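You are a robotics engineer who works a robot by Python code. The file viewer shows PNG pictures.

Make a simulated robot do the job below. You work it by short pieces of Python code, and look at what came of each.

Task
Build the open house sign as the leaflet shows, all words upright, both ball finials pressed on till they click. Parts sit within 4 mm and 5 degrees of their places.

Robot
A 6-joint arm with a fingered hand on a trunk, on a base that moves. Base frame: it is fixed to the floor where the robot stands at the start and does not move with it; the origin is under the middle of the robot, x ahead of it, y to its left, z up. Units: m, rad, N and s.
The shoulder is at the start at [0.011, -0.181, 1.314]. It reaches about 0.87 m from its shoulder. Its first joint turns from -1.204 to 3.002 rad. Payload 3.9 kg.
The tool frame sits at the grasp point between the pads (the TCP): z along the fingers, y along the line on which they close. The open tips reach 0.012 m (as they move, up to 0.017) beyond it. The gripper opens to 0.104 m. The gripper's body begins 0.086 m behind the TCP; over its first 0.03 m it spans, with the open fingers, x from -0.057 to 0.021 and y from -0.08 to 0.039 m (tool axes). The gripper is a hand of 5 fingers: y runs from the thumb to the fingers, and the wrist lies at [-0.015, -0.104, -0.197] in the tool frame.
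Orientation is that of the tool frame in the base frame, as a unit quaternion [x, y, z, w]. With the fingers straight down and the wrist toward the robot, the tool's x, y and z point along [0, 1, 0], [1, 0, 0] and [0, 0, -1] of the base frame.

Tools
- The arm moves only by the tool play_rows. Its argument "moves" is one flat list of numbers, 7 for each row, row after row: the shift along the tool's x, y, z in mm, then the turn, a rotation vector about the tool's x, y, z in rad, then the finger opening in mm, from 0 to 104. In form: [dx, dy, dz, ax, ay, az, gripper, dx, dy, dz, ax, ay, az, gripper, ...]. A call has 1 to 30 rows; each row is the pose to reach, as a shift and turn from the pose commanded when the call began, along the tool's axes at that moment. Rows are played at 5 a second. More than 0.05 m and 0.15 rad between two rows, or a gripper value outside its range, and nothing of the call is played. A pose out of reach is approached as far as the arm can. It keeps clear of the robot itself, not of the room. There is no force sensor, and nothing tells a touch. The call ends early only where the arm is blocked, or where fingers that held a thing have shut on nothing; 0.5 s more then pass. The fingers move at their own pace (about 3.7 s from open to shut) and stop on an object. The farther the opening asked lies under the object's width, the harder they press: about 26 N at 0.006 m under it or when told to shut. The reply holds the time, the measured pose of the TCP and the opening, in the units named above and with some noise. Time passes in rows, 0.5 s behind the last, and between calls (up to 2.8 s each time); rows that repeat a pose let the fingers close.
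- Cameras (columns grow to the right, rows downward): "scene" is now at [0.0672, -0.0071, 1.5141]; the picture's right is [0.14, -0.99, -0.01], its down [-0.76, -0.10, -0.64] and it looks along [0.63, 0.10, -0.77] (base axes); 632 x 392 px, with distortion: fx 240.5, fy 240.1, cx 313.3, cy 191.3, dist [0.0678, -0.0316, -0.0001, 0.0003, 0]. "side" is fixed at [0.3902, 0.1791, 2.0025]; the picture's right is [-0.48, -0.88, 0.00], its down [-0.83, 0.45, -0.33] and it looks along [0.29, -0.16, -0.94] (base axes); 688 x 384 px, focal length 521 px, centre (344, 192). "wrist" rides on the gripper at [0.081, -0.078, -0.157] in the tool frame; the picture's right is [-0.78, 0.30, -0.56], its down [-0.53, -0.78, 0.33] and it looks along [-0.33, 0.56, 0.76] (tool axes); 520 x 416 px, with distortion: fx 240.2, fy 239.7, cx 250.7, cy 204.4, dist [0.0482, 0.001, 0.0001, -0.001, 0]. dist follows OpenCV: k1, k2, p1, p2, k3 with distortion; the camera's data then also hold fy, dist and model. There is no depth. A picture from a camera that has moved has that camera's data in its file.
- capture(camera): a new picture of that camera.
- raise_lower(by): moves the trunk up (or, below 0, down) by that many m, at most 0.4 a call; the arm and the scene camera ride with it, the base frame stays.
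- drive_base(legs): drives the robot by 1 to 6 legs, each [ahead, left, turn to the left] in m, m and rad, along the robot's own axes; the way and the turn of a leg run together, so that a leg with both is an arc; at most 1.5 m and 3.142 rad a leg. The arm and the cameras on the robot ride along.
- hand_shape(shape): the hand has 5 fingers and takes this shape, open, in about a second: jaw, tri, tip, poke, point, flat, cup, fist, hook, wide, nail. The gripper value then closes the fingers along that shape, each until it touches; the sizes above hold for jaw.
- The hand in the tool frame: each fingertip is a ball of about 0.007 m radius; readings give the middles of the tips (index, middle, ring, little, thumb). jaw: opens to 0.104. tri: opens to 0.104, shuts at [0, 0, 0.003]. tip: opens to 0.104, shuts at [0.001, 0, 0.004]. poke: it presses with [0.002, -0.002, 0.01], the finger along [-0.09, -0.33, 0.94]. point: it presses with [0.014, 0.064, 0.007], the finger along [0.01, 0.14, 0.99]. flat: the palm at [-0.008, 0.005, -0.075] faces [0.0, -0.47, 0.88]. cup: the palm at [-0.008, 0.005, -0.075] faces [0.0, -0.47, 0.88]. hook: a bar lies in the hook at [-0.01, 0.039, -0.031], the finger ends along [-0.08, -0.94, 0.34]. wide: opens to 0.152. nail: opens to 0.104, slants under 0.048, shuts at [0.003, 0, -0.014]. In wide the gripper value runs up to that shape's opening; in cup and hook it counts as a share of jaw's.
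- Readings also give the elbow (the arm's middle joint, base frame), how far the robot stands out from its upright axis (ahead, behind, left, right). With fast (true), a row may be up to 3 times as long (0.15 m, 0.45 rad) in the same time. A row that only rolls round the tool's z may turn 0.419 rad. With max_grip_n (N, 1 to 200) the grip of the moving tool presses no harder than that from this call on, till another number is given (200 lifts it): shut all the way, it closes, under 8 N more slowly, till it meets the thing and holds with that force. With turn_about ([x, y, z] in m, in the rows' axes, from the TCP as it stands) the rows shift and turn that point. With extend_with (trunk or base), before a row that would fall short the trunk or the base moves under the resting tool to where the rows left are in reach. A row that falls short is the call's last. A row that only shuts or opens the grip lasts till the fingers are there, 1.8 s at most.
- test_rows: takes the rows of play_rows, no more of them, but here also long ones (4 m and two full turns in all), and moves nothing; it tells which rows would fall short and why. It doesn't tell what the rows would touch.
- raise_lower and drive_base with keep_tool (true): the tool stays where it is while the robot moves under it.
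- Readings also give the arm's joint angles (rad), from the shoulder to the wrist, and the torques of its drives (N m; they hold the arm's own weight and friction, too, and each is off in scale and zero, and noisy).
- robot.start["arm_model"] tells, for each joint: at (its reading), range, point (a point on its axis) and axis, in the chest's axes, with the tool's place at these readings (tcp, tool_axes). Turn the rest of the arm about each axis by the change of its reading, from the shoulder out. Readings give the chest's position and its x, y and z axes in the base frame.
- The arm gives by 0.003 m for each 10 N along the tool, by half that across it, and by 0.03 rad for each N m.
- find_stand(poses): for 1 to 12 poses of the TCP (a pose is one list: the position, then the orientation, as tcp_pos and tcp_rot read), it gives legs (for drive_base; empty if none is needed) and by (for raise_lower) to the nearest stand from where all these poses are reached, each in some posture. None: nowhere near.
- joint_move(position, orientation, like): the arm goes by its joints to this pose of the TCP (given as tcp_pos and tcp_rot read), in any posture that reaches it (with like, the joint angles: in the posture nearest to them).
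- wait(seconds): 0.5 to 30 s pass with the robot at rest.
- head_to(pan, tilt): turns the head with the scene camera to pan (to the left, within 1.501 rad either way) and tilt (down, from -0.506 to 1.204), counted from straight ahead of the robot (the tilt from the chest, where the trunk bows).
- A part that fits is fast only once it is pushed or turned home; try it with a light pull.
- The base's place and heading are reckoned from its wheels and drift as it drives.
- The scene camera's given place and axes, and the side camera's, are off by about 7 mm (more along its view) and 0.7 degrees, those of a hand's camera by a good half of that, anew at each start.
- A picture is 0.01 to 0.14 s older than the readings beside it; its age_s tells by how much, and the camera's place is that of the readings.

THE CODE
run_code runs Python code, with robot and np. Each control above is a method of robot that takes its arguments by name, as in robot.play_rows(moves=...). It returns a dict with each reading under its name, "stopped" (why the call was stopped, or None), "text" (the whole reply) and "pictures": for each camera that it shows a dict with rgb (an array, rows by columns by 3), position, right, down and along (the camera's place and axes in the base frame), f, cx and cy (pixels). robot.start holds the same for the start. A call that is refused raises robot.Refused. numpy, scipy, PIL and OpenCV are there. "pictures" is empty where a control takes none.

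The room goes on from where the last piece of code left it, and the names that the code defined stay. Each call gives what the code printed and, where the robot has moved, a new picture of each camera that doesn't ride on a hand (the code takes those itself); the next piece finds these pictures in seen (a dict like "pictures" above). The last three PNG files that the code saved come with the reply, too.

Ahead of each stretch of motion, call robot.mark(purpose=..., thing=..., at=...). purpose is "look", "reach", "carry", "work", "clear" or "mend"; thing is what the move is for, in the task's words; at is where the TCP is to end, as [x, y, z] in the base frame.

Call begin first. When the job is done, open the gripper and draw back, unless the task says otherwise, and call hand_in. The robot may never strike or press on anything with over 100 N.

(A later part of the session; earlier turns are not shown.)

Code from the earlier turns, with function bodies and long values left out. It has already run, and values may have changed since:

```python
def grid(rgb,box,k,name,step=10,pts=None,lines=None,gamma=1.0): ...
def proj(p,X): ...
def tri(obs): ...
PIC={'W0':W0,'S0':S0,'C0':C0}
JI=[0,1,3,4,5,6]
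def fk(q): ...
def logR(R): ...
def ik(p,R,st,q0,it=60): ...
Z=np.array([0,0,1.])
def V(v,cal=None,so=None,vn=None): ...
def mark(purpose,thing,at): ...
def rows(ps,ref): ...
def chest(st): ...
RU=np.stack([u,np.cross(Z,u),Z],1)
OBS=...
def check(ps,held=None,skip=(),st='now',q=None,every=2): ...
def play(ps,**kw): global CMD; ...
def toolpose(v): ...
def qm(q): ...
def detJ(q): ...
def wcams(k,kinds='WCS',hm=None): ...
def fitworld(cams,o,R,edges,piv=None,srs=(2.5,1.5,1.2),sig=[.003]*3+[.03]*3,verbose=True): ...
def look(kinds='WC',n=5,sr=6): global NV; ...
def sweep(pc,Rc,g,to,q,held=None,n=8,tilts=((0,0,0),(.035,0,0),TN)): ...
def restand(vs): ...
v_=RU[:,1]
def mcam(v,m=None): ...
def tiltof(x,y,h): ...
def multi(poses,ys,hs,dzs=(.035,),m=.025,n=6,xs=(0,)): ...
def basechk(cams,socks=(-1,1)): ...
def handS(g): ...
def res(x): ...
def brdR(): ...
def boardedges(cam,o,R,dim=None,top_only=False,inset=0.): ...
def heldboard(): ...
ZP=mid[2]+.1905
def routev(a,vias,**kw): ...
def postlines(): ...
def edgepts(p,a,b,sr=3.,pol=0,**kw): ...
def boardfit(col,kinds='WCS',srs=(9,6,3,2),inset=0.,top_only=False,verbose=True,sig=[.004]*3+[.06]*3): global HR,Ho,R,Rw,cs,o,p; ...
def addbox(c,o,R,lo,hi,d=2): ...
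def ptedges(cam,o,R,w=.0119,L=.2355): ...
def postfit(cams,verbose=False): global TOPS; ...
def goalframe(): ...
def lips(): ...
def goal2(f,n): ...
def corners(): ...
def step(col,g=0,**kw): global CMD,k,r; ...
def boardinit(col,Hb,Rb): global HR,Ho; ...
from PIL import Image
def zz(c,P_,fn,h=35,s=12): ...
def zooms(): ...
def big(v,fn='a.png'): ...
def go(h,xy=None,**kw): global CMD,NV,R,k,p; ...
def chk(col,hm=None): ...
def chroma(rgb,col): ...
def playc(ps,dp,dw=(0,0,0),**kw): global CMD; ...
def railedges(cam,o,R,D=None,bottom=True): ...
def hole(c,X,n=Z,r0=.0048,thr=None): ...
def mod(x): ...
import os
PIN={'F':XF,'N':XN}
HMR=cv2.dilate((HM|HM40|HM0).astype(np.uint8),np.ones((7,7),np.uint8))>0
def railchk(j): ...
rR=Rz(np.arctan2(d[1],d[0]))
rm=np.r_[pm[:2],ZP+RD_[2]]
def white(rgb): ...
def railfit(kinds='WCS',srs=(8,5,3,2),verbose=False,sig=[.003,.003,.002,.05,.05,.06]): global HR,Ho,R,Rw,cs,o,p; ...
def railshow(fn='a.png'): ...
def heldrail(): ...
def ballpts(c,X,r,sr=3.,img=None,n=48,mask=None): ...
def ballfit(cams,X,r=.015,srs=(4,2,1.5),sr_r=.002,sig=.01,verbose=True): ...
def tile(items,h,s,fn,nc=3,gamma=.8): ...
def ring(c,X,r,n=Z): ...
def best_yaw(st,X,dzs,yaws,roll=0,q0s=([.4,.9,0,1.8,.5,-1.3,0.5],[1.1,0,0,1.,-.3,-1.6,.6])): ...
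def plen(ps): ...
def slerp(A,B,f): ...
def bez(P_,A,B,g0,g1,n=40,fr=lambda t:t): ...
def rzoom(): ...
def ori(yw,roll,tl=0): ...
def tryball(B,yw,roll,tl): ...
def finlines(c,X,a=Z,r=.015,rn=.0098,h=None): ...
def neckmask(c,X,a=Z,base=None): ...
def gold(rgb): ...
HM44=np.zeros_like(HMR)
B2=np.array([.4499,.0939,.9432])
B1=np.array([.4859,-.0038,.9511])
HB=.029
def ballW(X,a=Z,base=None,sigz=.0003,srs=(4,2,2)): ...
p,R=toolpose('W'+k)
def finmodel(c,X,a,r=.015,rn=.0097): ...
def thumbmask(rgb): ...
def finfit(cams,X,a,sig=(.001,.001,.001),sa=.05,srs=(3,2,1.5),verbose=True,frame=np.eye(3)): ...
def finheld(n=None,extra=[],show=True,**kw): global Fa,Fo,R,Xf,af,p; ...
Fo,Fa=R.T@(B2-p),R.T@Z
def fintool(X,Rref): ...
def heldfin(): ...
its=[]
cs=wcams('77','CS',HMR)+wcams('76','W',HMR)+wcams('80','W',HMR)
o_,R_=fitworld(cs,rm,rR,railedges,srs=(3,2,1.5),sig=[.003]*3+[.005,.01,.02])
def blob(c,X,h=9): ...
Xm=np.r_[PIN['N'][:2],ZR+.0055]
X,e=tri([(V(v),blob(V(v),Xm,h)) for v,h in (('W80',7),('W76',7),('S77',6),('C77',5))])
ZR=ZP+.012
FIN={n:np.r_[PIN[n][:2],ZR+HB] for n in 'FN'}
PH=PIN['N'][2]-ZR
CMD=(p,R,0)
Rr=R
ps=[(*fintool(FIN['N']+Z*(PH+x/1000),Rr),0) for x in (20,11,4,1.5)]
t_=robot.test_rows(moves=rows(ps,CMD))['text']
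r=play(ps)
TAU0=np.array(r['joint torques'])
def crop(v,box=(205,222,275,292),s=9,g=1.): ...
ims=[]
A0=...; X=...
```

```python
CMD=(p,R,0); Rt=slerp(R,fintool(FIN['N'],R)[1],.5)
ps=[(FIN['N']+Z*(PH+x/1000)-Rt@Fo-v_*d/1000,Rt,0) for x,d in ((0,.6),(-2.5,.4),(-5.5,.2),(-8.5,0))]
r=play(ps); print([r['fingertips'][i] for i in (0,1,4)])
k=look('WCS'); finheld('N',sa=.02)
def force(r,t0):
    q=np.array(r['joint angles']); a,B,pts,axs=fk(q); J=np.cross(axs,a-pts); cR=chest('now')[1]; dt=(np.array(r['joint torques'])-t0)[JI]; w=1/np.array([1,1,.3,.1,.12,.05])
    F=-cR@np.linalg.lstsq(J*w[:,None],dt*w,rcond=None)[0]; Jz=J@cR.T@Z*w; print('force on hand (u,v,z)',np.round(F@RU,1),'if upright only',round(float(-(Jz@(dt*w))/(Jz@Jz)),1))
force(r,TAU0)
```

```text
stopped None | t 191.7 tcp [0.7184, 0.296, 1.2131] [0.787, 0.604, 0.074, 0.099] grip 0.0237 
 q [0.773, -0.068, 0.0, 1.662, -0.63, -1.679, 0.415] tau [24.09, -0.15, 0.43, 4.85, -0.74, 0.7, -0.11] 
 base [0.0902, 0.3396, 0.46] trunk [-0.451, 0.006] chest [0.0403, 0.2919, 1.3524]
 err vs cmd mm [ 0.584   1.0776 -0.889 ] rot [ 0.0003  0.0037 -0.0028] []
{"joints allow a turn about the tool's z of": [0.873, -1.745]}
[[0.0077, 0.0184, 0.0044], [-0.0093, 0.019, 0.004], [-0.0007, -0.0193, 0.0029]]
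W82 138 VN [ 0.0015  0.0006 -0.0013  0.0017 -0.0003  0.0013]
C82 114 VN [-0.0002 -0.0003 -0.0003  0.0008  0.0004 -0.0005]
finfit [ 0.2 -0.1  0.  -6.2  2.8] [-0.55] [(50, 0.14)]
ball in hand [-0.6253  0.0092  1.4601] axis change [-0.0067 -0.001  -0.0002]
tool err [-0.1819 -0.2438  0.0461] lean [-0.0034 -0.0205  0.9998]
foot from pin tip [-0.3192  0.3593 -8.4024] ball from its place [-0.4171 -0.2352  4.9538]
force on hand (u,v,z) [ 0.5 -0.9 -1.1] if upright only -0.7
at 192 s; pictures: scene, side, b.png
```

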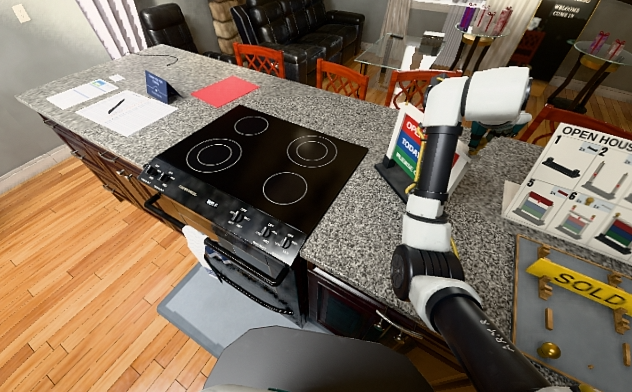

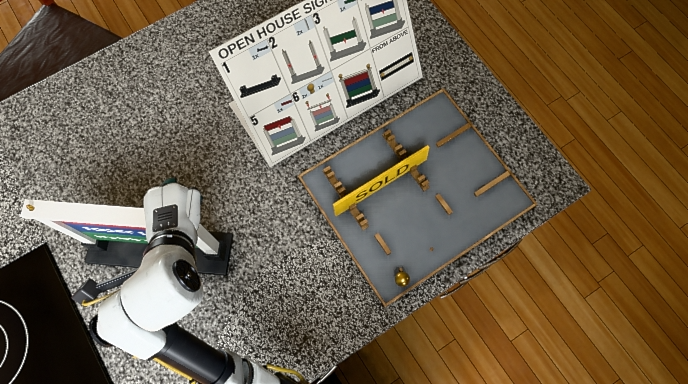

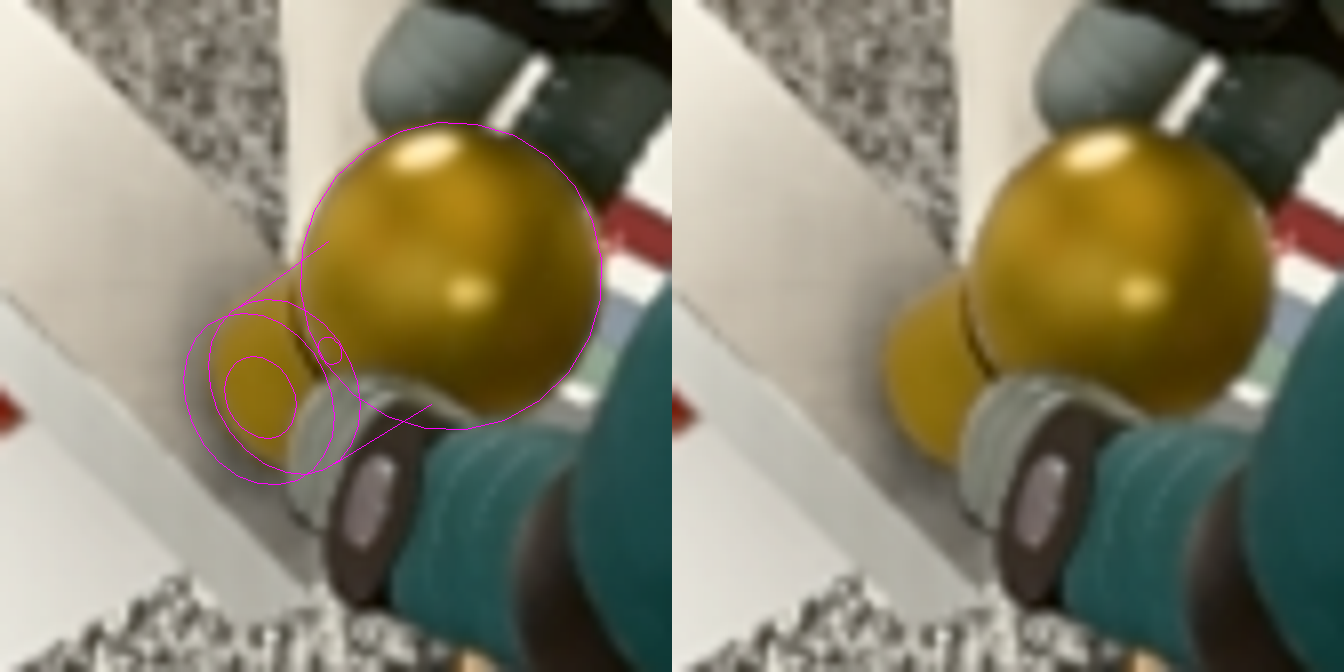

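```python
TAU0=(TAU0+np.array(r['joint torques']))/2
CMD=(p,R,0); ph=FIN['N']-R@Fo
mark('work','ball finial',ph)
ps=[(ph+Z*x/1000,R,0) for x in (4,2,0,-2.5,-5,-7)]
r=play(ps,max_grip_n=26); print([r['fingertips'][i] for i in (0,1,4)])
k=look('WCS'); finheld('N',sa=.02); force(r,TAU0)
```

```text
stopped None | t 193.1 tcp [0.7185, 0.2949, 1.209] [0.786, 0.604, 0.08, 0.103] grip 0.0198 
 q [0.756, -0.07, 0.0, 1.662, -0.634, -1.656, 0.426] tau [15.55, -0.96, 0.49, 1.96, 0.14, -0.32, -0.21] 
 base [0.0902, 0.3397, 0.46] trunk [-0.451, 0.006] chest [0.0393, 0.2916, 1.3522]
 err vs cmd mm [ 0.539  -0.2119  6.9185] rot [ 0.0023 -0.0115  0.0006] []
{"joints allow a turn about the tool's z of": [1.047, -1.745]}
[[0.0113, 0.0159, 0.0037], [-0.0085, 0.0181, 0.0025], [0.0005, -0.0165, 0.0036]]
W83 132 VN [ 0.      0.0006 -0.0019  0.0006 -0.0002 -0.0002]
C83 116 VN [-0.     -0.0003 -0.0001  0.0009  0.0003 -0.0005]
finfit [ -0.5  -0.4   0.   25.6 -18.1] [-0.54] [(51, 0.15)]
ball in hand [-0.3613  0.6308  1.3006] axis change [0.0294 0.0104 0.0029]
tool err [0.4585 0.3192 7.186 ] lean [ 0.0212 -0.0124  0.9997]
foot from pin tip [  0.2864   0.2246 -12.8518] ball from its place [ 0.9002 -0.1359  0.5019]
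force on hand (u,v,z) [-0.7  1.6  9.6] if upright only 8.8
at 193 s; pictures: scene, side, b.png
```

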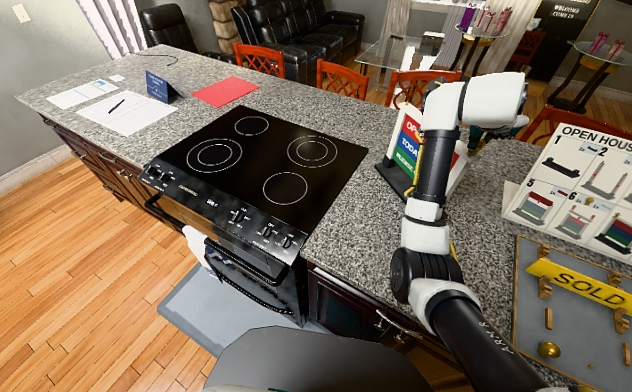

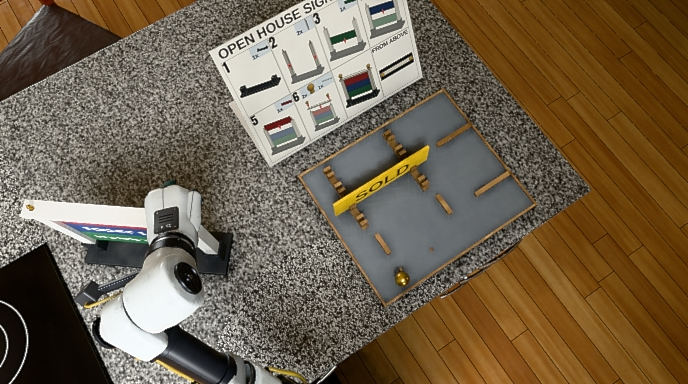

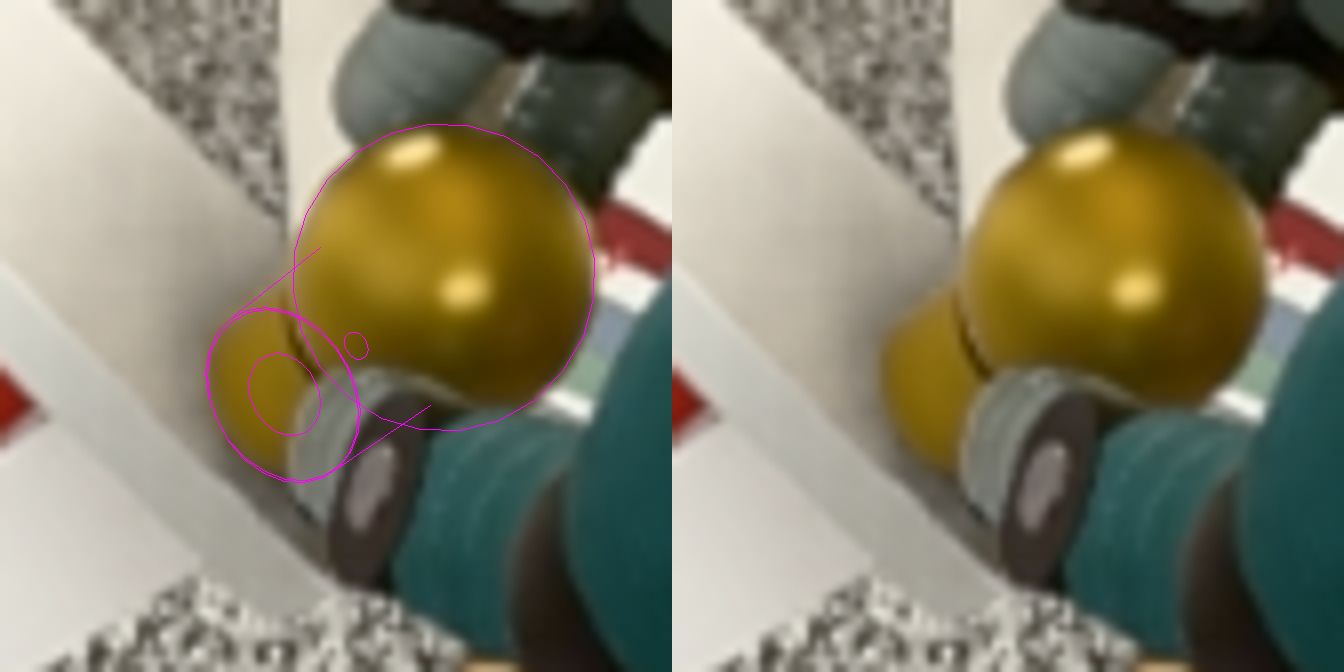

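```python
Rp=CMD[1]
ps=[(ph+Z*x/1000,Rp,0) for x in (-10,-13,-15)]
r=play(ps); print([r['fingertips'][i] for i in (0,1,4)])
k=look('WCS'); finheld('N',sa=.02); force(r,TAU0)
```

```text
stopped None | t 194.0 tcp [0.7191, 0.2964, 1.2072] [0.786, 0.603, 0.085, 0.106] grip 0.0203 
 q [0.749, -0.065, 0.0, 1.662, -0.628, -1.642, 0.433] tau [7.06, -1.25, 0.5, -1.19, 0.77, -1.46, -0.43] 
 base [0.0902, 0.3397, 0.46] trunk [-0.451, 0.006] chest [0.0353, 0.292, 1.3528]
 err vs cmd mm [ 1.1408  1.287  13.1182] rot [ 0.0037 -0.0232 -0.0005] []
{"joints allow a turn about the tool's z of": [1.047, -1.92]}
[[0.0093, 0.017, 0.0039], [-0.0092, 0.0193, 0.0036], [0.0001, -0.0166, 0.0021]]
W84 126 VN [ 0.0004 -0.0001 -0.0014 -0.0014  0.0013  0.0004]
C84 116 VN [ 0.     -0.0002 -0.0001  0.0009  0.0003 -0.0004]
finfit [ 0.2 -1.   0.   4.7  0.8] [-0.52] [(50, 0.16)]
ball in hand [-0.9117  1.2837  0.7198] axis change [ 0.0043 -0.0019 -0.0005]
tool err [ 0.2043  0.2059 14.1735] lean [ 0.0181 -0.0017  0.9998]
foot from pin tip [ -0.2417  -0.8376 -13.1289] ball from its place [ 0.2841 -0.8858  0.2287]
force on hand (u,v,z) [-0.3  5.1 20.4] if upright only 17.9
at 194 s; pictures: scene, side, b.png
```

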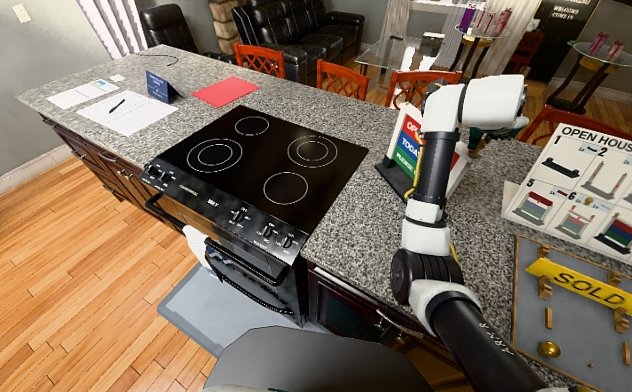

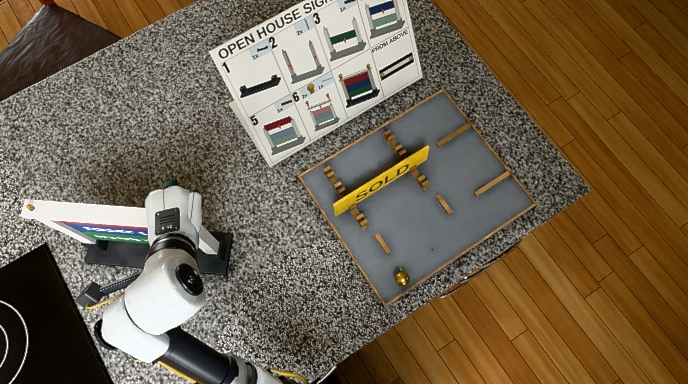

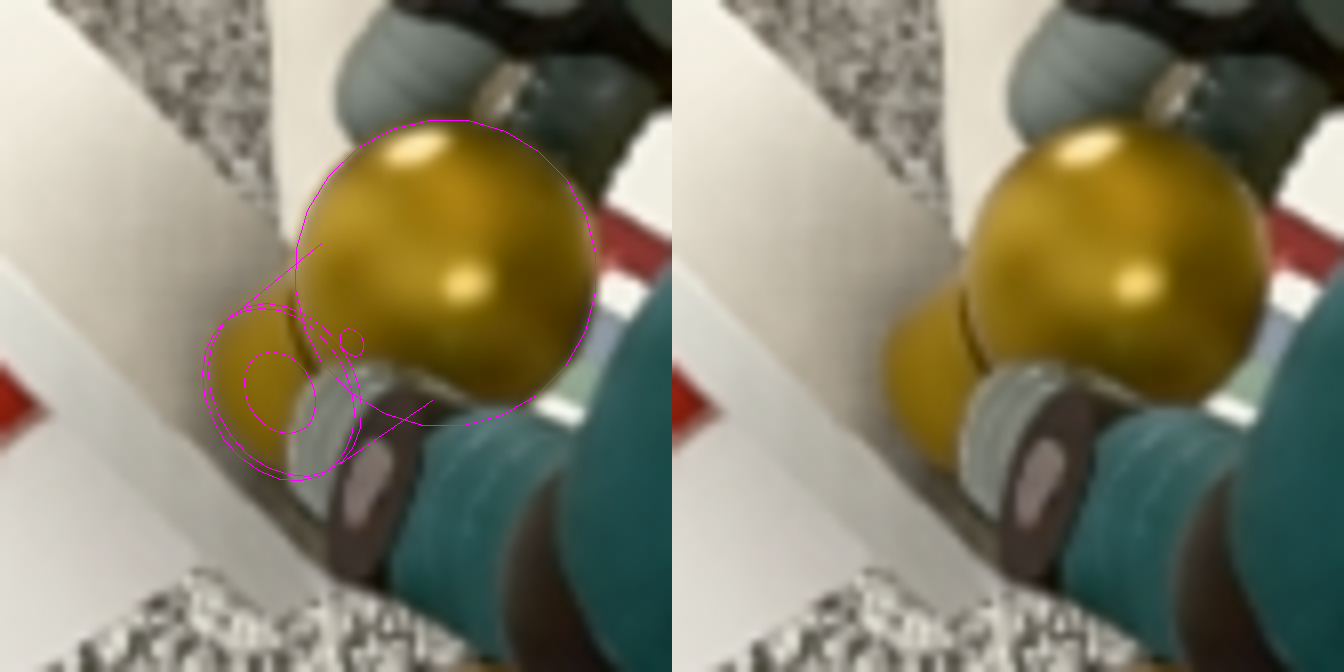

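```python
def railz(j,kinds='WCS'):
    cs=wcams(j,kinds,HMR|thumbmask(PIC['W'+j]['rgb']))
    for c in cs: c['img']=white(c['rgb'])
    o_,R_=fitworld(cs,RL0[0],RL0[1],railedges,srs=(5,3,2),sig=[.002,.002,.004]+[.01,.03,.01],verbose=False); print('rail ends moved',[np.round((o_+R_[:,0]*s*.1289-RL0[0]-RL0[1][:,0]*s*.1289)@RU*1000,1) for n,s in (('F',1),('N',-1))])
RL0=(o_.copy(),R_.copy()); railz(k); kPress=k
ps=[(ph+Z*x/1000,Rp,0) for x in (-9,-3,1,4)]
r=play(ps,max_grip_n=12); print([r['fingertips'][i] for i in (0,1,4)])
k=look('WCS'); finheld('N',sa=.02); force(r,TAU0); railz(k)
```

```text
rail ends moved [array([-0.1, -0.5,  0. ]), array([-0.1, -1.1,  0.1])]
stopped None | t 195.1 tcp [0.718, 0.2959, 1.21] [0.787, 0.605, 0.075, 0.1] grip 0.0203 
 q [0.766, -0.073, 0.0, 1.662, -0.634, -1.672, 0.417] tau [25.86, -0.98, 0.34, 5.57, -1.07, 0.77, -0.14] 
 base [0.0903, 0.3395, 0.46] trunk [-0.451, 0.006] chest [0.0423, 0.2914, 1.3527]
 err vs cmd mm [ 0.0422  0.7891 -3.0809] rot [0.001  0.0004 0.0004] []
{"joints allow a turn about the tool's z of": [0.873, -1.745]}
[[0.0089, 0.0164, 0.0044], [-0.0105, 0.0187, 0.0027], [-0.0016, -0.0184, 0.003]]
W85 132 VN [ 0.0002 -0.0005 -0.0006  0.0002 -0.0001 -0.0002]
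C85 116 VN [-0.0002 -0.0002 -0.0002  0.0008  0.0005 -0.0004]
finfit [ 0.5  1.   0.  -7.6 17.8] [-0.64] [(50, 0.18)]
ball in hand [-0.9155  0.334   1.1939] axis change [-0.0119 -0.0146 -0.0042]
tool err [ 0.5702 -0.079  -2.7518] lean [ 0.0156 -0.0064  0.9999]
foot from pin tip [ -0.0745  -0.2254 -11.7695] ball from its place [ 0.3786 -0.4099  1.5888]
force on hand (u,v,z) [ 1.4 -1.7 -3. ] if upright only -2.3
rail ends moved [array([-0.1, -1.1, -0.2]), array([-0.1, -1.9,  0. ])]
at 195 s; pictures: scene, side, b.png
```

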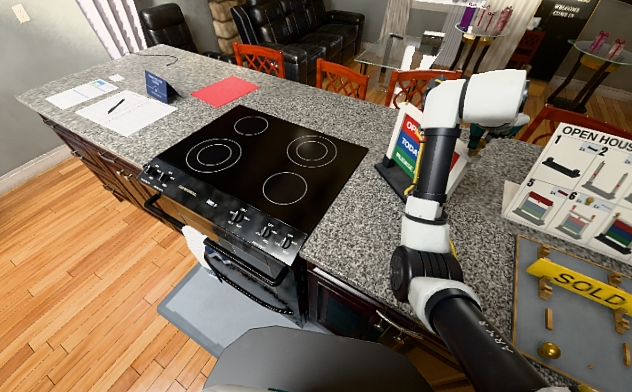

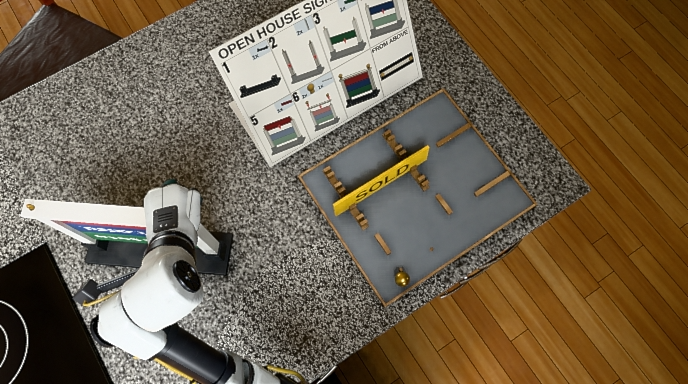

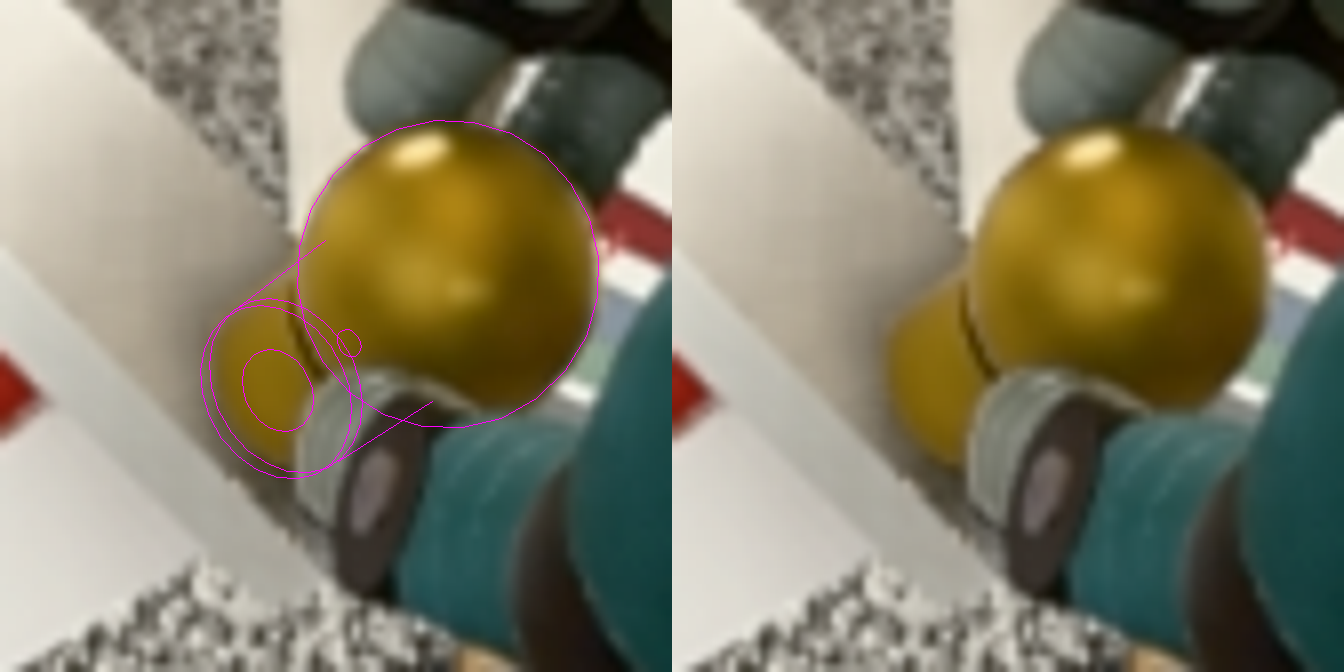

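```python
ps=[(ph+Z*x/1000,Rp,0) for x in (6,8)]
r=play(ps); print([r['fingertips'][i] for i in (0,1,4)])
k=look('WCS'); finheld('N',sa=.02); force(r,TAU0); railz(k)
a=np.hstack([crop('S'+j,(160,205,240,285),7) for j in (kPress,k)]); b=np.hstack([crop('W'+j,(70,250,230,362),4)[:, :560] for j in (kPress,k)])
Image.fromarray(np.vstack([a,b])).save('a.png')
```

```text
stopped None | t 195.9 tcp [0.7191, 0.2959, 1.2155] [0.786, 0.605, 0.075, 0.101] grip 0.0215 
 q [0.777, -0.07, 0.0, 1.662, -0.632, -1.681, 0.412] tau [26.92, -0.01, 0.38, 5.5, -1.08, 0.76, -0.17] 
 base [0.0902, 0.3396, 0.46] trunk [-0.451, 0.006] chest [0.0422, 0.2918, 1.3528]
 err vs cmd mm [ 1.147   0.7858 -1.5819] rot [-0.0007 -0.001   0.0014] []
{"joints allow a turn about the tool's z of": [0.873, -1.745]}
[[0.0101, 0.0169, 0.0043], [-0.0085, 0.0182, 0.0031], [-0.0016, -0.0184, 0.003]]
W86 132 VN [ 0.0006  0.0002 -0.0012 -0.0005  0.0003  0.0023]
C86 115 VN [-0.0003 -0.0002 -0.0003  0.0009  0.0004 -0.0005]
finfit [-0.3  0.2  0.  -0.5  1.1] [-0.65] [(50, 0.13)]
ball in hand [-0.549   0.3487  1.3812] axis change [-0.0008 -0.0009 -0.0002]
tool err [ 0.4043 -0.3309 -1.433 ] lean [ 0.0134 -0.0048  0.9999]
foot from pin tip [ 0.1911 -0.4621 -6.6309] ball from its place [ 0.5793 -0.6008  6.7286]
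force on hand (u,v,z) [ 1.5 -1.3 -2.9] if upright only -2.3
rail ends moved [array([ 1.4, -0.6,  0.4]), array([ 1.4, -1.7,  5.6])]
at 196 s; pictures: scene, side, b.png, a.png
```

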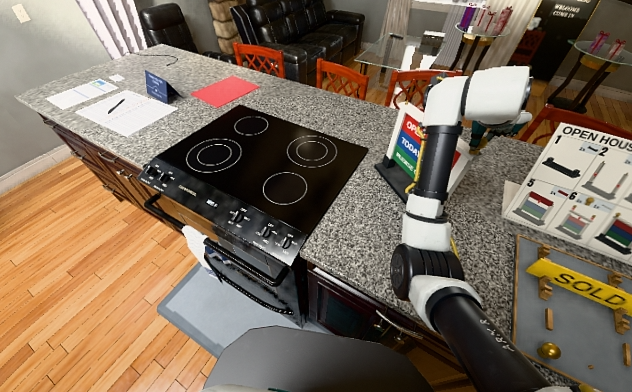

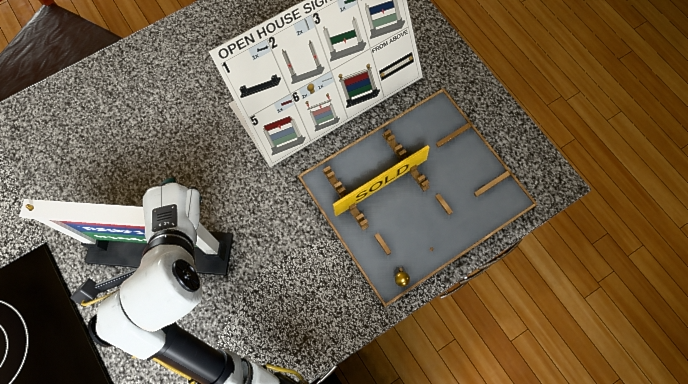

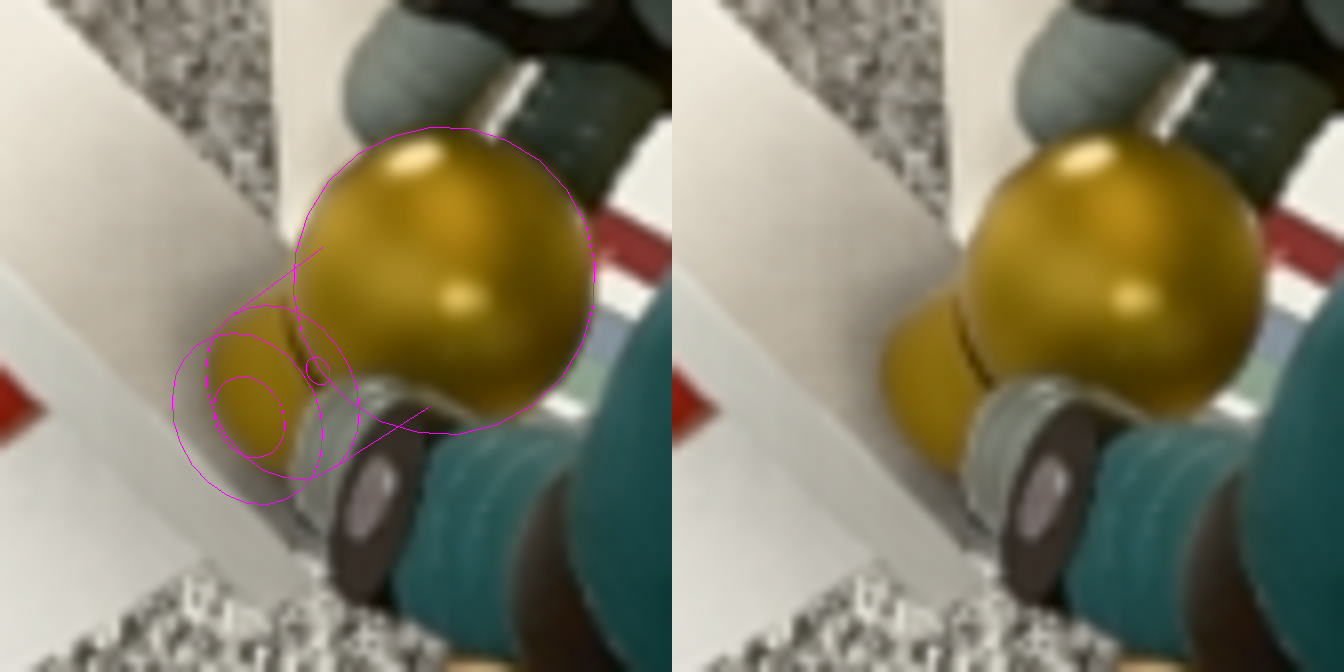

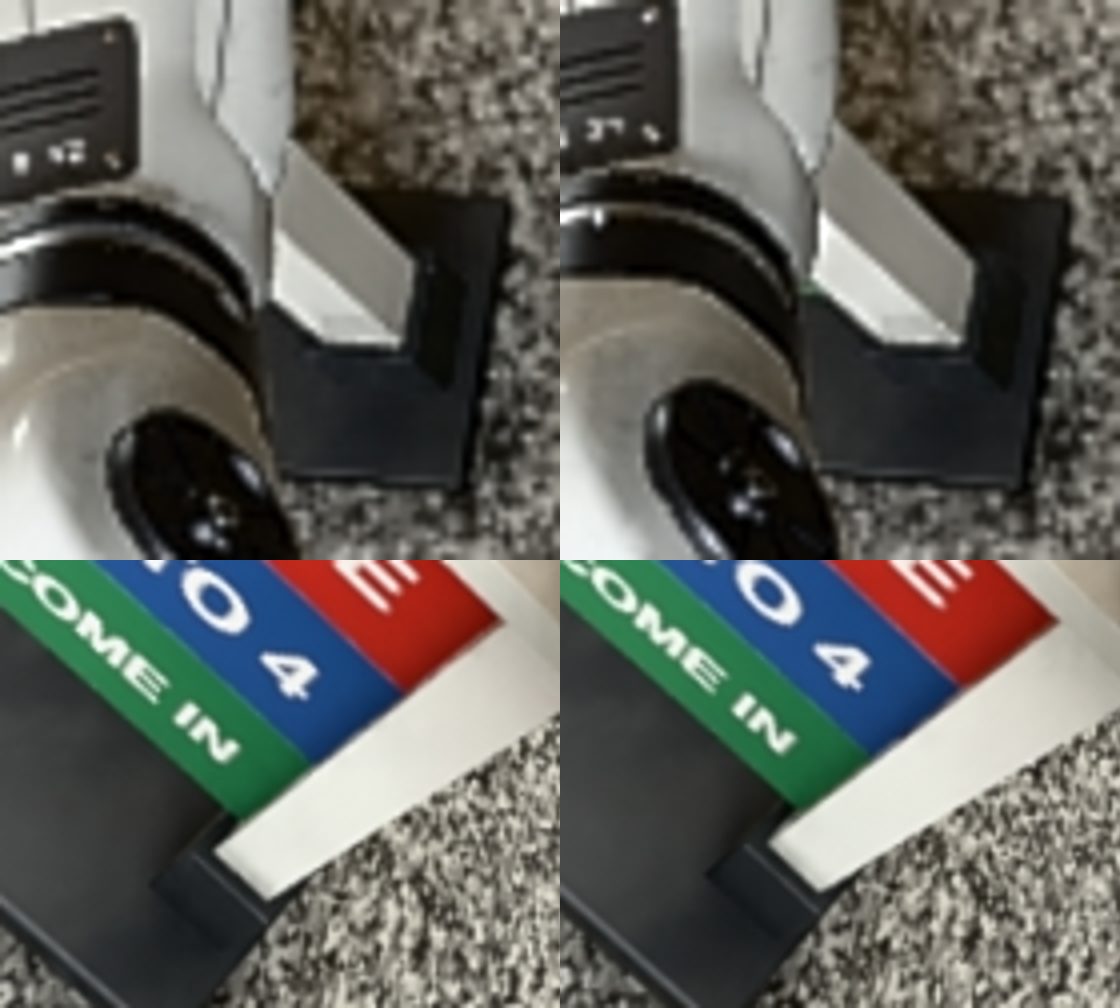

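```python
ps=[(ph+Z*x/1000,Rp,0) for x in (4,0,-4,-6)]
r=play(ps); k=look('WCS'); force(r,TAU0); railz(k); finheld('N',sa=.02,show=False)
up1=ph+Z*.04
mark('clear','ball finial',up1)
r=play([(ph-Z*.0005,Rp,0),(ph-Z*.0005,Rp,46),(ph+Z*.007,Rp,46),(ph+Z*.022,Rp,46),(up1,Rp,46)])
k=look('WCS'); railz(k); big('W'+k)
p,R=toolpose('W'+k); CMD=(p,R,46)
c=V('W'+k); c['mask']=HM44
tile([(c,FIN['N']-Z*.012,finlines(c,FIN['N'])),(c,FIN['N']-Z*.012,None)],36,9,'b.png',nc=2)
```

```text
stopped None | t 197.1 tcp [0.7186, 0.2957, 1.2073] [0.787, 0.603, 0.08, 0.104] grip 0.0222 
 q [0.756, -0.068, 0.0, 1.662, -0.632, -1.655, 0.428] tau [17.77, -0.92, 0.41, 1.97, 0.0, -0.22, -0.21] 
 base [0.0902, 0.3397, 0.46] trunk [-0.451, 0.006] chest [0.0394, 0.2915, 1.3512]
 err vs cmd mm [0.6394 0.5881 4.2185] rot [ 0.001  -0.0127 -0.0024] []
{"joints allow a turn about the tool's z of": [0.873, -1.745]}
W87 128 VN [ 0.0003  0.0009 -0.0014 -0.0004  0.0012  0.0018]
C87 116 VN [-0.0002 -0.     -0.0002  0.0011  0.0004 -0.0005]
force on hand (u,v,z) [-0.5  2.   8.8] if upright only 7.8
rail ends moved [array([ 1.1, -0.5,  0. ]), array([ 1.1, -2. ,  0.2])]
finfit [-0.2 -1.2  0.   0.9 -9.7] [-0.55] [(50, 0.13)]
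ball in hand [-0.9128  1.3481  0.7214] axis change [0.0034 0.0088 0.0024]
tool err [ 0.0957 -0.185   5.8449] lean [ 0.0126 -0.0035  0.9999]
foot from pin tip [ -0.1733  -1.233  -12.4513] ball from its place [ 0.1929 -1.3344  0.9087]
stopped None | t 199.3 tcp [0.7184, 0.2949, 1.2491] [0.787, 0.605, 0.075, 0.099] grip 0.0454 
 q [0.86, -0.07, 0.0, 1.644, -0.637, -1.738, 0.379] tau [24.6, -0.82, 0.46, 3.89, -0.67, 0.57, -0.21] 
 base [0.0902, 0.3396, 0.46] trunk [-0.451, 0.006] chest [0.0405, 0.2922, 1.3516]
 err vs cmd mm [ 0.4743 -0.2177  0.0186] rot [0.0026 0.0016 0.0005] []
{"joints allow a turn about the tool's z of": [0.873, -1.571]}
W88 163 VN [ 0.0006  0.001  -0.0005  0.0021 -0.0017  0.0028]
C88 112 VN [-0.0001 -0.0001 -0.0002  0.001   0.0004 -0.0005]
rail ends moved [array([ 1.4, -0.5, -0.4]), array([1.4, 0.8, 0.8])]
at 199 s; pictures: scene, side, a.png, b.png
```

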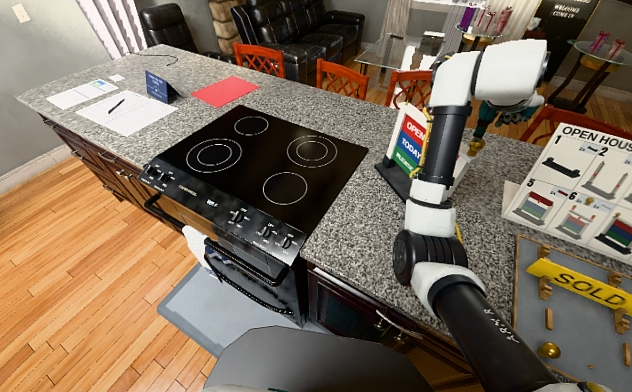

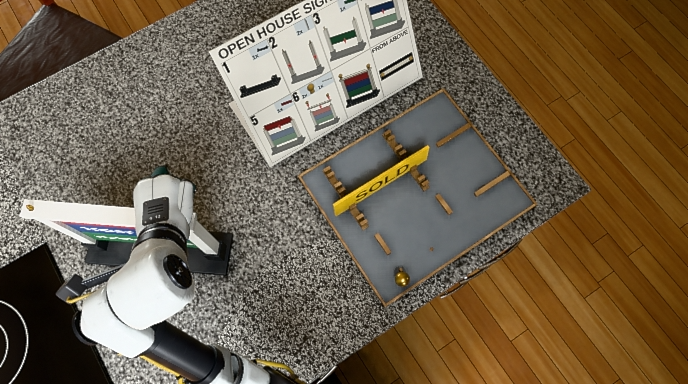

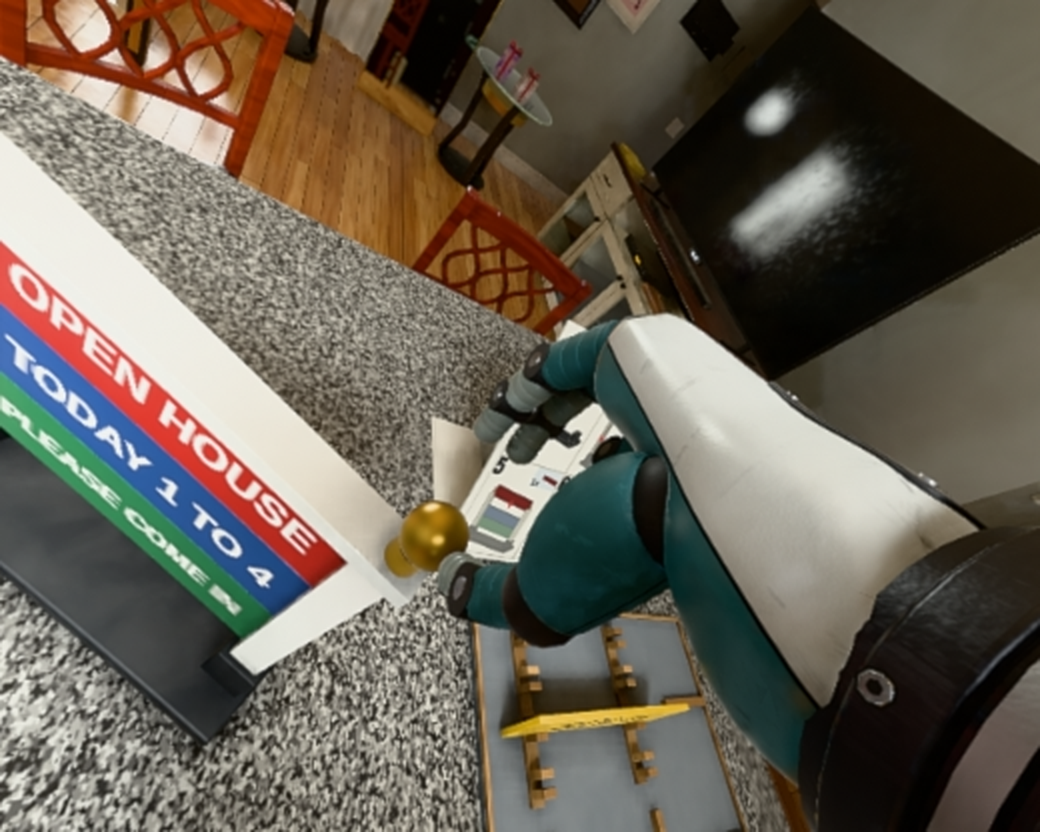

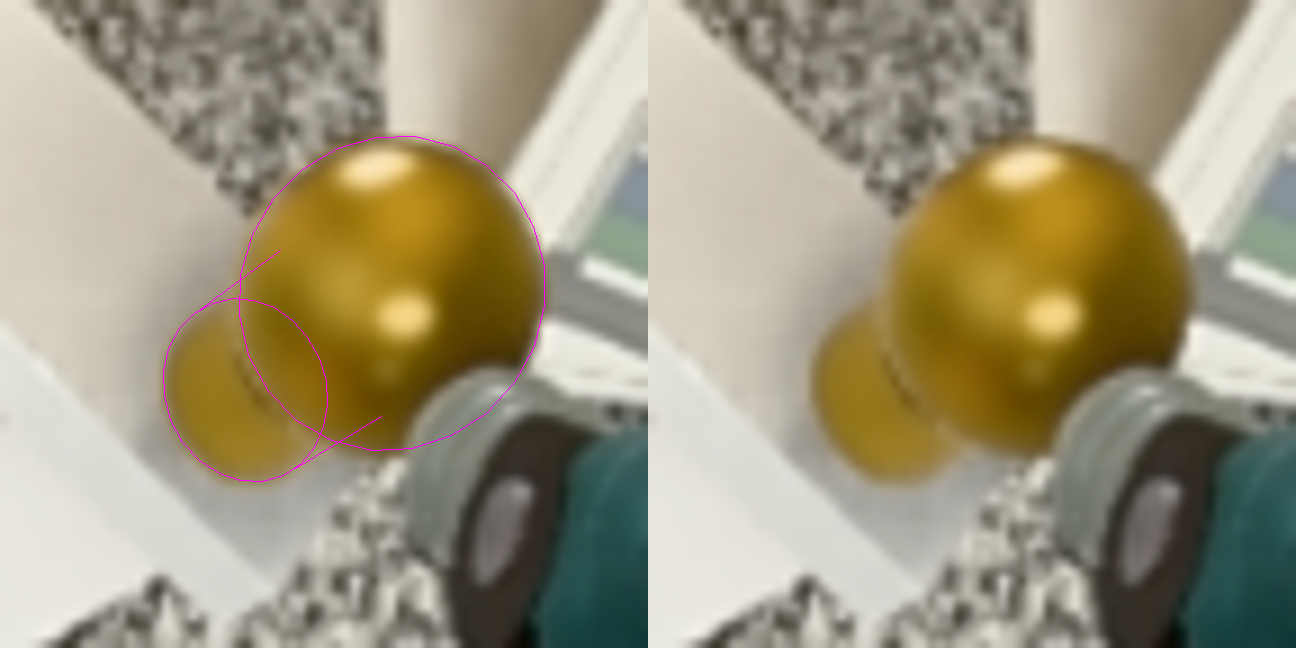

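```python
OBS['finN']=(FIN['N']-Z*.007,RU,np.array([.015,.015,.022])); OBS.pop('pinN')
BO=np.array([-.0003,-.0003,.0028])
for roll in (-24,-27,-30):
    for yw in (-65,-60,-55,-50):
        Rt=ori(yw,roll); g=B1-Rt@BO; ap=-Rt[:,2]; q,e,_=ik(g,Rt,'now',[-.5,.4,0,2.1,-.8,-1.6,1.6]); q2,e2,_=ik(g+ap*.036,Rt,'now',q); q3,e3,_=ik(g+Z*.02,Rt,'now',q)
        print(roll,yw,[round(qm(a),2) for a in (q,q2,q3)],np.round(q2[JI],2),round(max(e,e2,e3),4))
Rb1=ori(-57,-27); g1=B1-Rb1@BO; ap=-Rb1[:,2]
ps=routev(CMD,[(g1+ap*.04+Z*.014+np.array([.012,.008,0]),Rb1,44),(g1+ap*.034,Rb1,44)],qb=[-.5,.4,0,2.1,-.8,-1.6,1.6],N=14,margin=.05,upv=None); print(len(ps),plen(ps)); q=check(ps+[(g1,Rb1,44)],every=1,skip=('ball1',))
print(robot.test_rows(moves=rows(ps+[(g1,Rb1,44),(g1+Z*.02,Rb1,44)],CMD))['text'])
```

```text
-24 -65 [np.float64(0.24), np.float64(0.16), np.float64(0.18)] [-0.42  0.38  2.16 -0.75 -1.84  1.55] 0.0001
-24 -60 [np.float64(0.31), np.float64(0.23), np.float64(0.25)] [-0.49  0.41  2.2  -0.73 -1.78  1.55] 0.0
-24 -55 [np.float64(0.38), np.float64(0.28), np.float64(0.32)] [-0.57  0.46  2.23 -0.7  -1.71  1.57] 0.0
-24 -50 [np.float64(0.36), np.float64(0.25), np.float64(0.3)] [-0.65  0.52  2.27 -0.66 -1.65  1.61] 0.0001
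-27 -65 [np.float64(0.27), np.float64(0.2), np.float64(0.22)] [-0.42  0.33  2.12 -0.85 -1.8   1.53] 0.0001
-27 -60 [np.float64(0.34), np.float64(0.27), np.float64(0.29)] [-0.49  0.36  2.16 -0.82 -1.73  1.54] 0.0
-27 -55 [np.float64(0.41), np.float64(0.31), np.float64(0.35)] [-0.56  0.4   2.2  -0.8  -1.67  1.56] 0.0
-27 -50 [np.float64(0.4), np.float64(0.28), np.float64(0.33)] [-0.64  0.46  2.24 -0.77 -1.6   1.59] 0.0
-30 -65 [np.float64(0.3), np.float64(0.24), np.float64(0.25)] [-0.42  0.29  2.09 -0.93 -1.76  1.53] 0.0
-30 -60 [np.float64(0.37), np.float64(0.31), np.float64(0.32)] [-0.48  0.31  2.13 -0.91 -1.69  1.54] 0.0
-30 -55 [np.float64(0.44), np.float64(0.34), np.float64(0.39)] [-0.56  0.35  2.17 -0.89 -1.62  1.56] 0.0
-30 -50 [np.float64(0.43), np.float64(0.31), np.float64(0.36)] [-0.64  0.4   2.2  -0.86 -1.56  1.59] 0.0
15 0.49065136632238904
0 [0.716 0.292 1.252] [ 0.84 -0.07  1.72 -0.66 -1.76  0.39] err 0.0000 clear 0.016 finN 4
1 [0.705 0.276 1.259] [ 0.81 -0.06  1.8  -0.68 -1.77  0.43] err 0.0000 clear 0.026 finN 4
2 [0.69  0.255 1.261] [ 0.76 -0.04  1.9  -0.72 -1.78  0.5 ] err 0.0000 clear 0.043 finN 4
3 [0.673 0.231 1.255] [ 0.68 -0.02  2.   -0.76 -1.79  0.58] err 0.0000 clear 0.064 finN 4
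4 [0.653 0.204 1.239] [ 0.59  0.02  2.09 -0.79 -1.79  0.68] err 0.0000 clear 0.090 finN 4
5 [0.632 0.179 1.216] [ 0.47  0.05  2.16 -0.82 -1.8   0.78] err 0.0000 clear 0.110 counter 17
6 [0.613 0.155 1.19 ] [ 0.35  0.09  2.21 -0.84 -1.8   0.87] err 0.0000 clear 0.105 counter 17
7 [0.594 0.133 1.163] [ 0.23  0.13  2.25 -0.85 -1.8   0.96] err 0.0000 clear 0.112 counter 17
8 [0.576 0.112 1.135] [ 0.11  0.18  2.27 -0.86 -1.8   1.05] err 0.0000 clear 0.128 counter 18
9 [0.557 0.092 1.106] [-0.02  0.22  2.27 -0.86 -1.8   1.14] err 0.0000 clear 0.128 counter 18
10 [0.538 0.072 1.078] [-0.15  0.26  2.26 -0.86 -1.79  1.23] err 0.0000 clear 0.135 tray 4
11 [0.519 0.052 1.049] [-0.27  0.3   2.25 -0.85 -1.77  1.32] err 0.0000 clear 0.102 tray 4
12 [0.499 0.032 1.02 ] [-0.39  0.34  2.22 -0.83 -1.75  1.41] err 0.0000 clear 0.072 tray 4
13 [0.484 0.017 0.997] [-0.48  0.37  2.2  -0.81 -1.72  1.49] err 0.0000 clear 0.049 tray 4
14 [0.477 0.01  0.984] [-0.53  0.38  2.18 -0.81 -1.69  1.55] err 0.0000 clear 0.036 tray 4
15 [ 0.486 -0.003  0.954] [-0.55  0.41  2.08 -0.77 -1.62  1.65] err 0.0000 clear 0.006 tray 4
every row is in reach
fingertips at the last pose, as now bent (base frame): [[0.506, -0.026, 0.983], [0.491, -0.035, 0.983], [0.445, 0.006, 1.02], [0.433, 0.003, 1.025], [0.469, 0.016, 0.957]]
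at 199 s; pictures: scene, side
```

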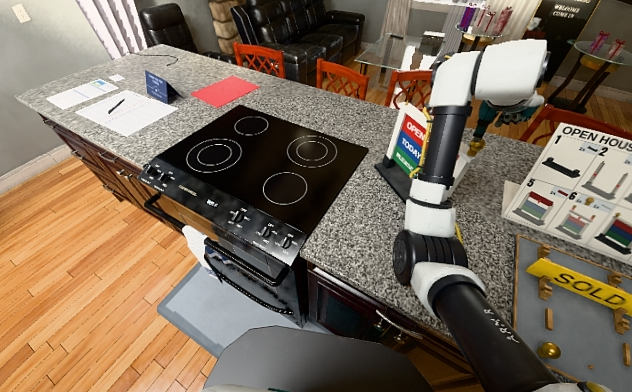

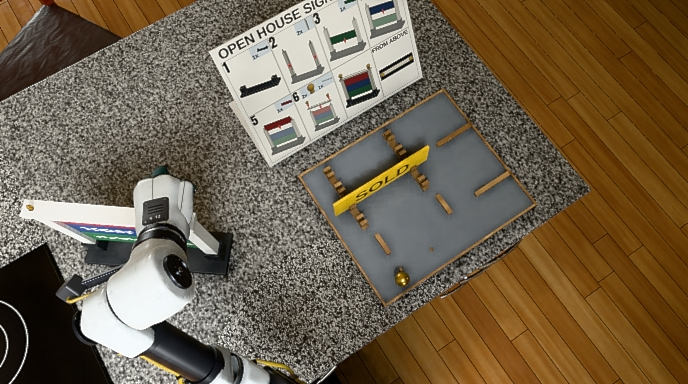

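```python
Rb1=ori(-55,-23); g1=B1-Rb1@BO; ap=-Rb1[:,2]
ps=routev(CMD,[(g1+ap*.042+Z*.014+np.array([.012,.008,0]),Rb1,46),(g1+ap*.036,Rb1,46)],qb=[-.5,.4,0,2.1,-.8,-1.6,1.6],N=14,margin=.05,upv=None); q=check(ps)
t_=robot.test_rows(moves=rows(ps+[(g1,Rb1,44),(g1+Z*.02,Rb1,44)],CMD))['text']; assert t_.startswith('every'),t_
mark('reach','ball finial',g1)
r=play(ps)
k=look('WCS'); kS2=k; p,R=toolpose('W'+k); print((p-CMD[0])*1000,logR(R@Rb1.T)); big('W'+k)
X=ballW(B1,base=HM44); print((X-B1)*1000)
grid(PIC['C'+k]['rgb'],(360,90,490,250),6,'c.png',step=0); railz(k,'CS')
```

```text
0 [0.716 0.292 1.252] [ 0.84 -0.07  1.72 -0.65 -1.76  0.39] err 0.0000 clear 0.016 finN 4
2 [0.69  0.254 1.261] [ 0.75 -0.03  1.91 -0.7  -1.78  0.51] err 0.0000 clear 0.043 finN 4
4 [0.652 0.202 1.239] [ 0.58  0.04  2.11 -0.74 -1.81  0.69] err 0.0000 clear 0.092 finN 4
6 [0.613 0.153 1.19 ] [ 0.34  0.14  2.25 -0.76 -1.83  0.89] err 0.0000 clear 0.104 counter 17
8 [0.576 0.11  1.136] [ 0.08  0.24  2.31 -0.76 -1.83  1.07] err 0.0000 clear 0.131 counter 17
10 [0.538 0.07  1.079] [-0.17  0.34  2.32 -0.73 -1.82  1.25] err 0.0000 clear 0.124 ball1 4
12 [0.5   0.03  1.023] [-0.42  0.44  2.28 -0.69 -1.79  1.44] err 0.0000 clear 0.052 ball1 4
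14 [0.478 0.009 0.987] [-0.57  0.48  2.25 -0.66 -1.73  1.58] err 0.0000 clear 0.016 ball1 4
stopped None | t 202.7 tcp [0.4759, 0.0037, 0.9874] [0.935, 0.295, 0.063, 0.186] grip 0.0454 
 q [-0.531, 0.449, 0.0, 2.222, -0.674, -1.717, 1.548] tau [2.47, 4.75, 0.45, 5.04, -1.2, -0.02, -0.21] 
 base [0.0902, 0.3396, 0.46] trunk [-0.451, 0.006] chest [0.0381, 0.2876, 1.3523]
 err vs cmd mm [ 0.5725  0.225  -0.7295] rot [ 0.0098 -0.0022 -0.0002] []
{"joints allow a turn about the tool's z of": [0.349, -0.175]}
W89 few matches 1
C89 185 VN [-0.0001  0.0001 -0.0007  0.0013  0.0004 -0.0003]
[ 0.964   0.6549 -1.6977] [ 0.0093 -0.0025  0.0015]
ball [ 0.4869 -0.003   0.9498  0.0148] [(31, 0.06)]
[0.8554 2.2476 0.    ]
rail ends moved [array([ 2.2, -0.4, -1.1]), array([ 2.2,  0.3, -0.2])]
at 203 s; pictures: scene, side, a.png, b.png, c.png
```

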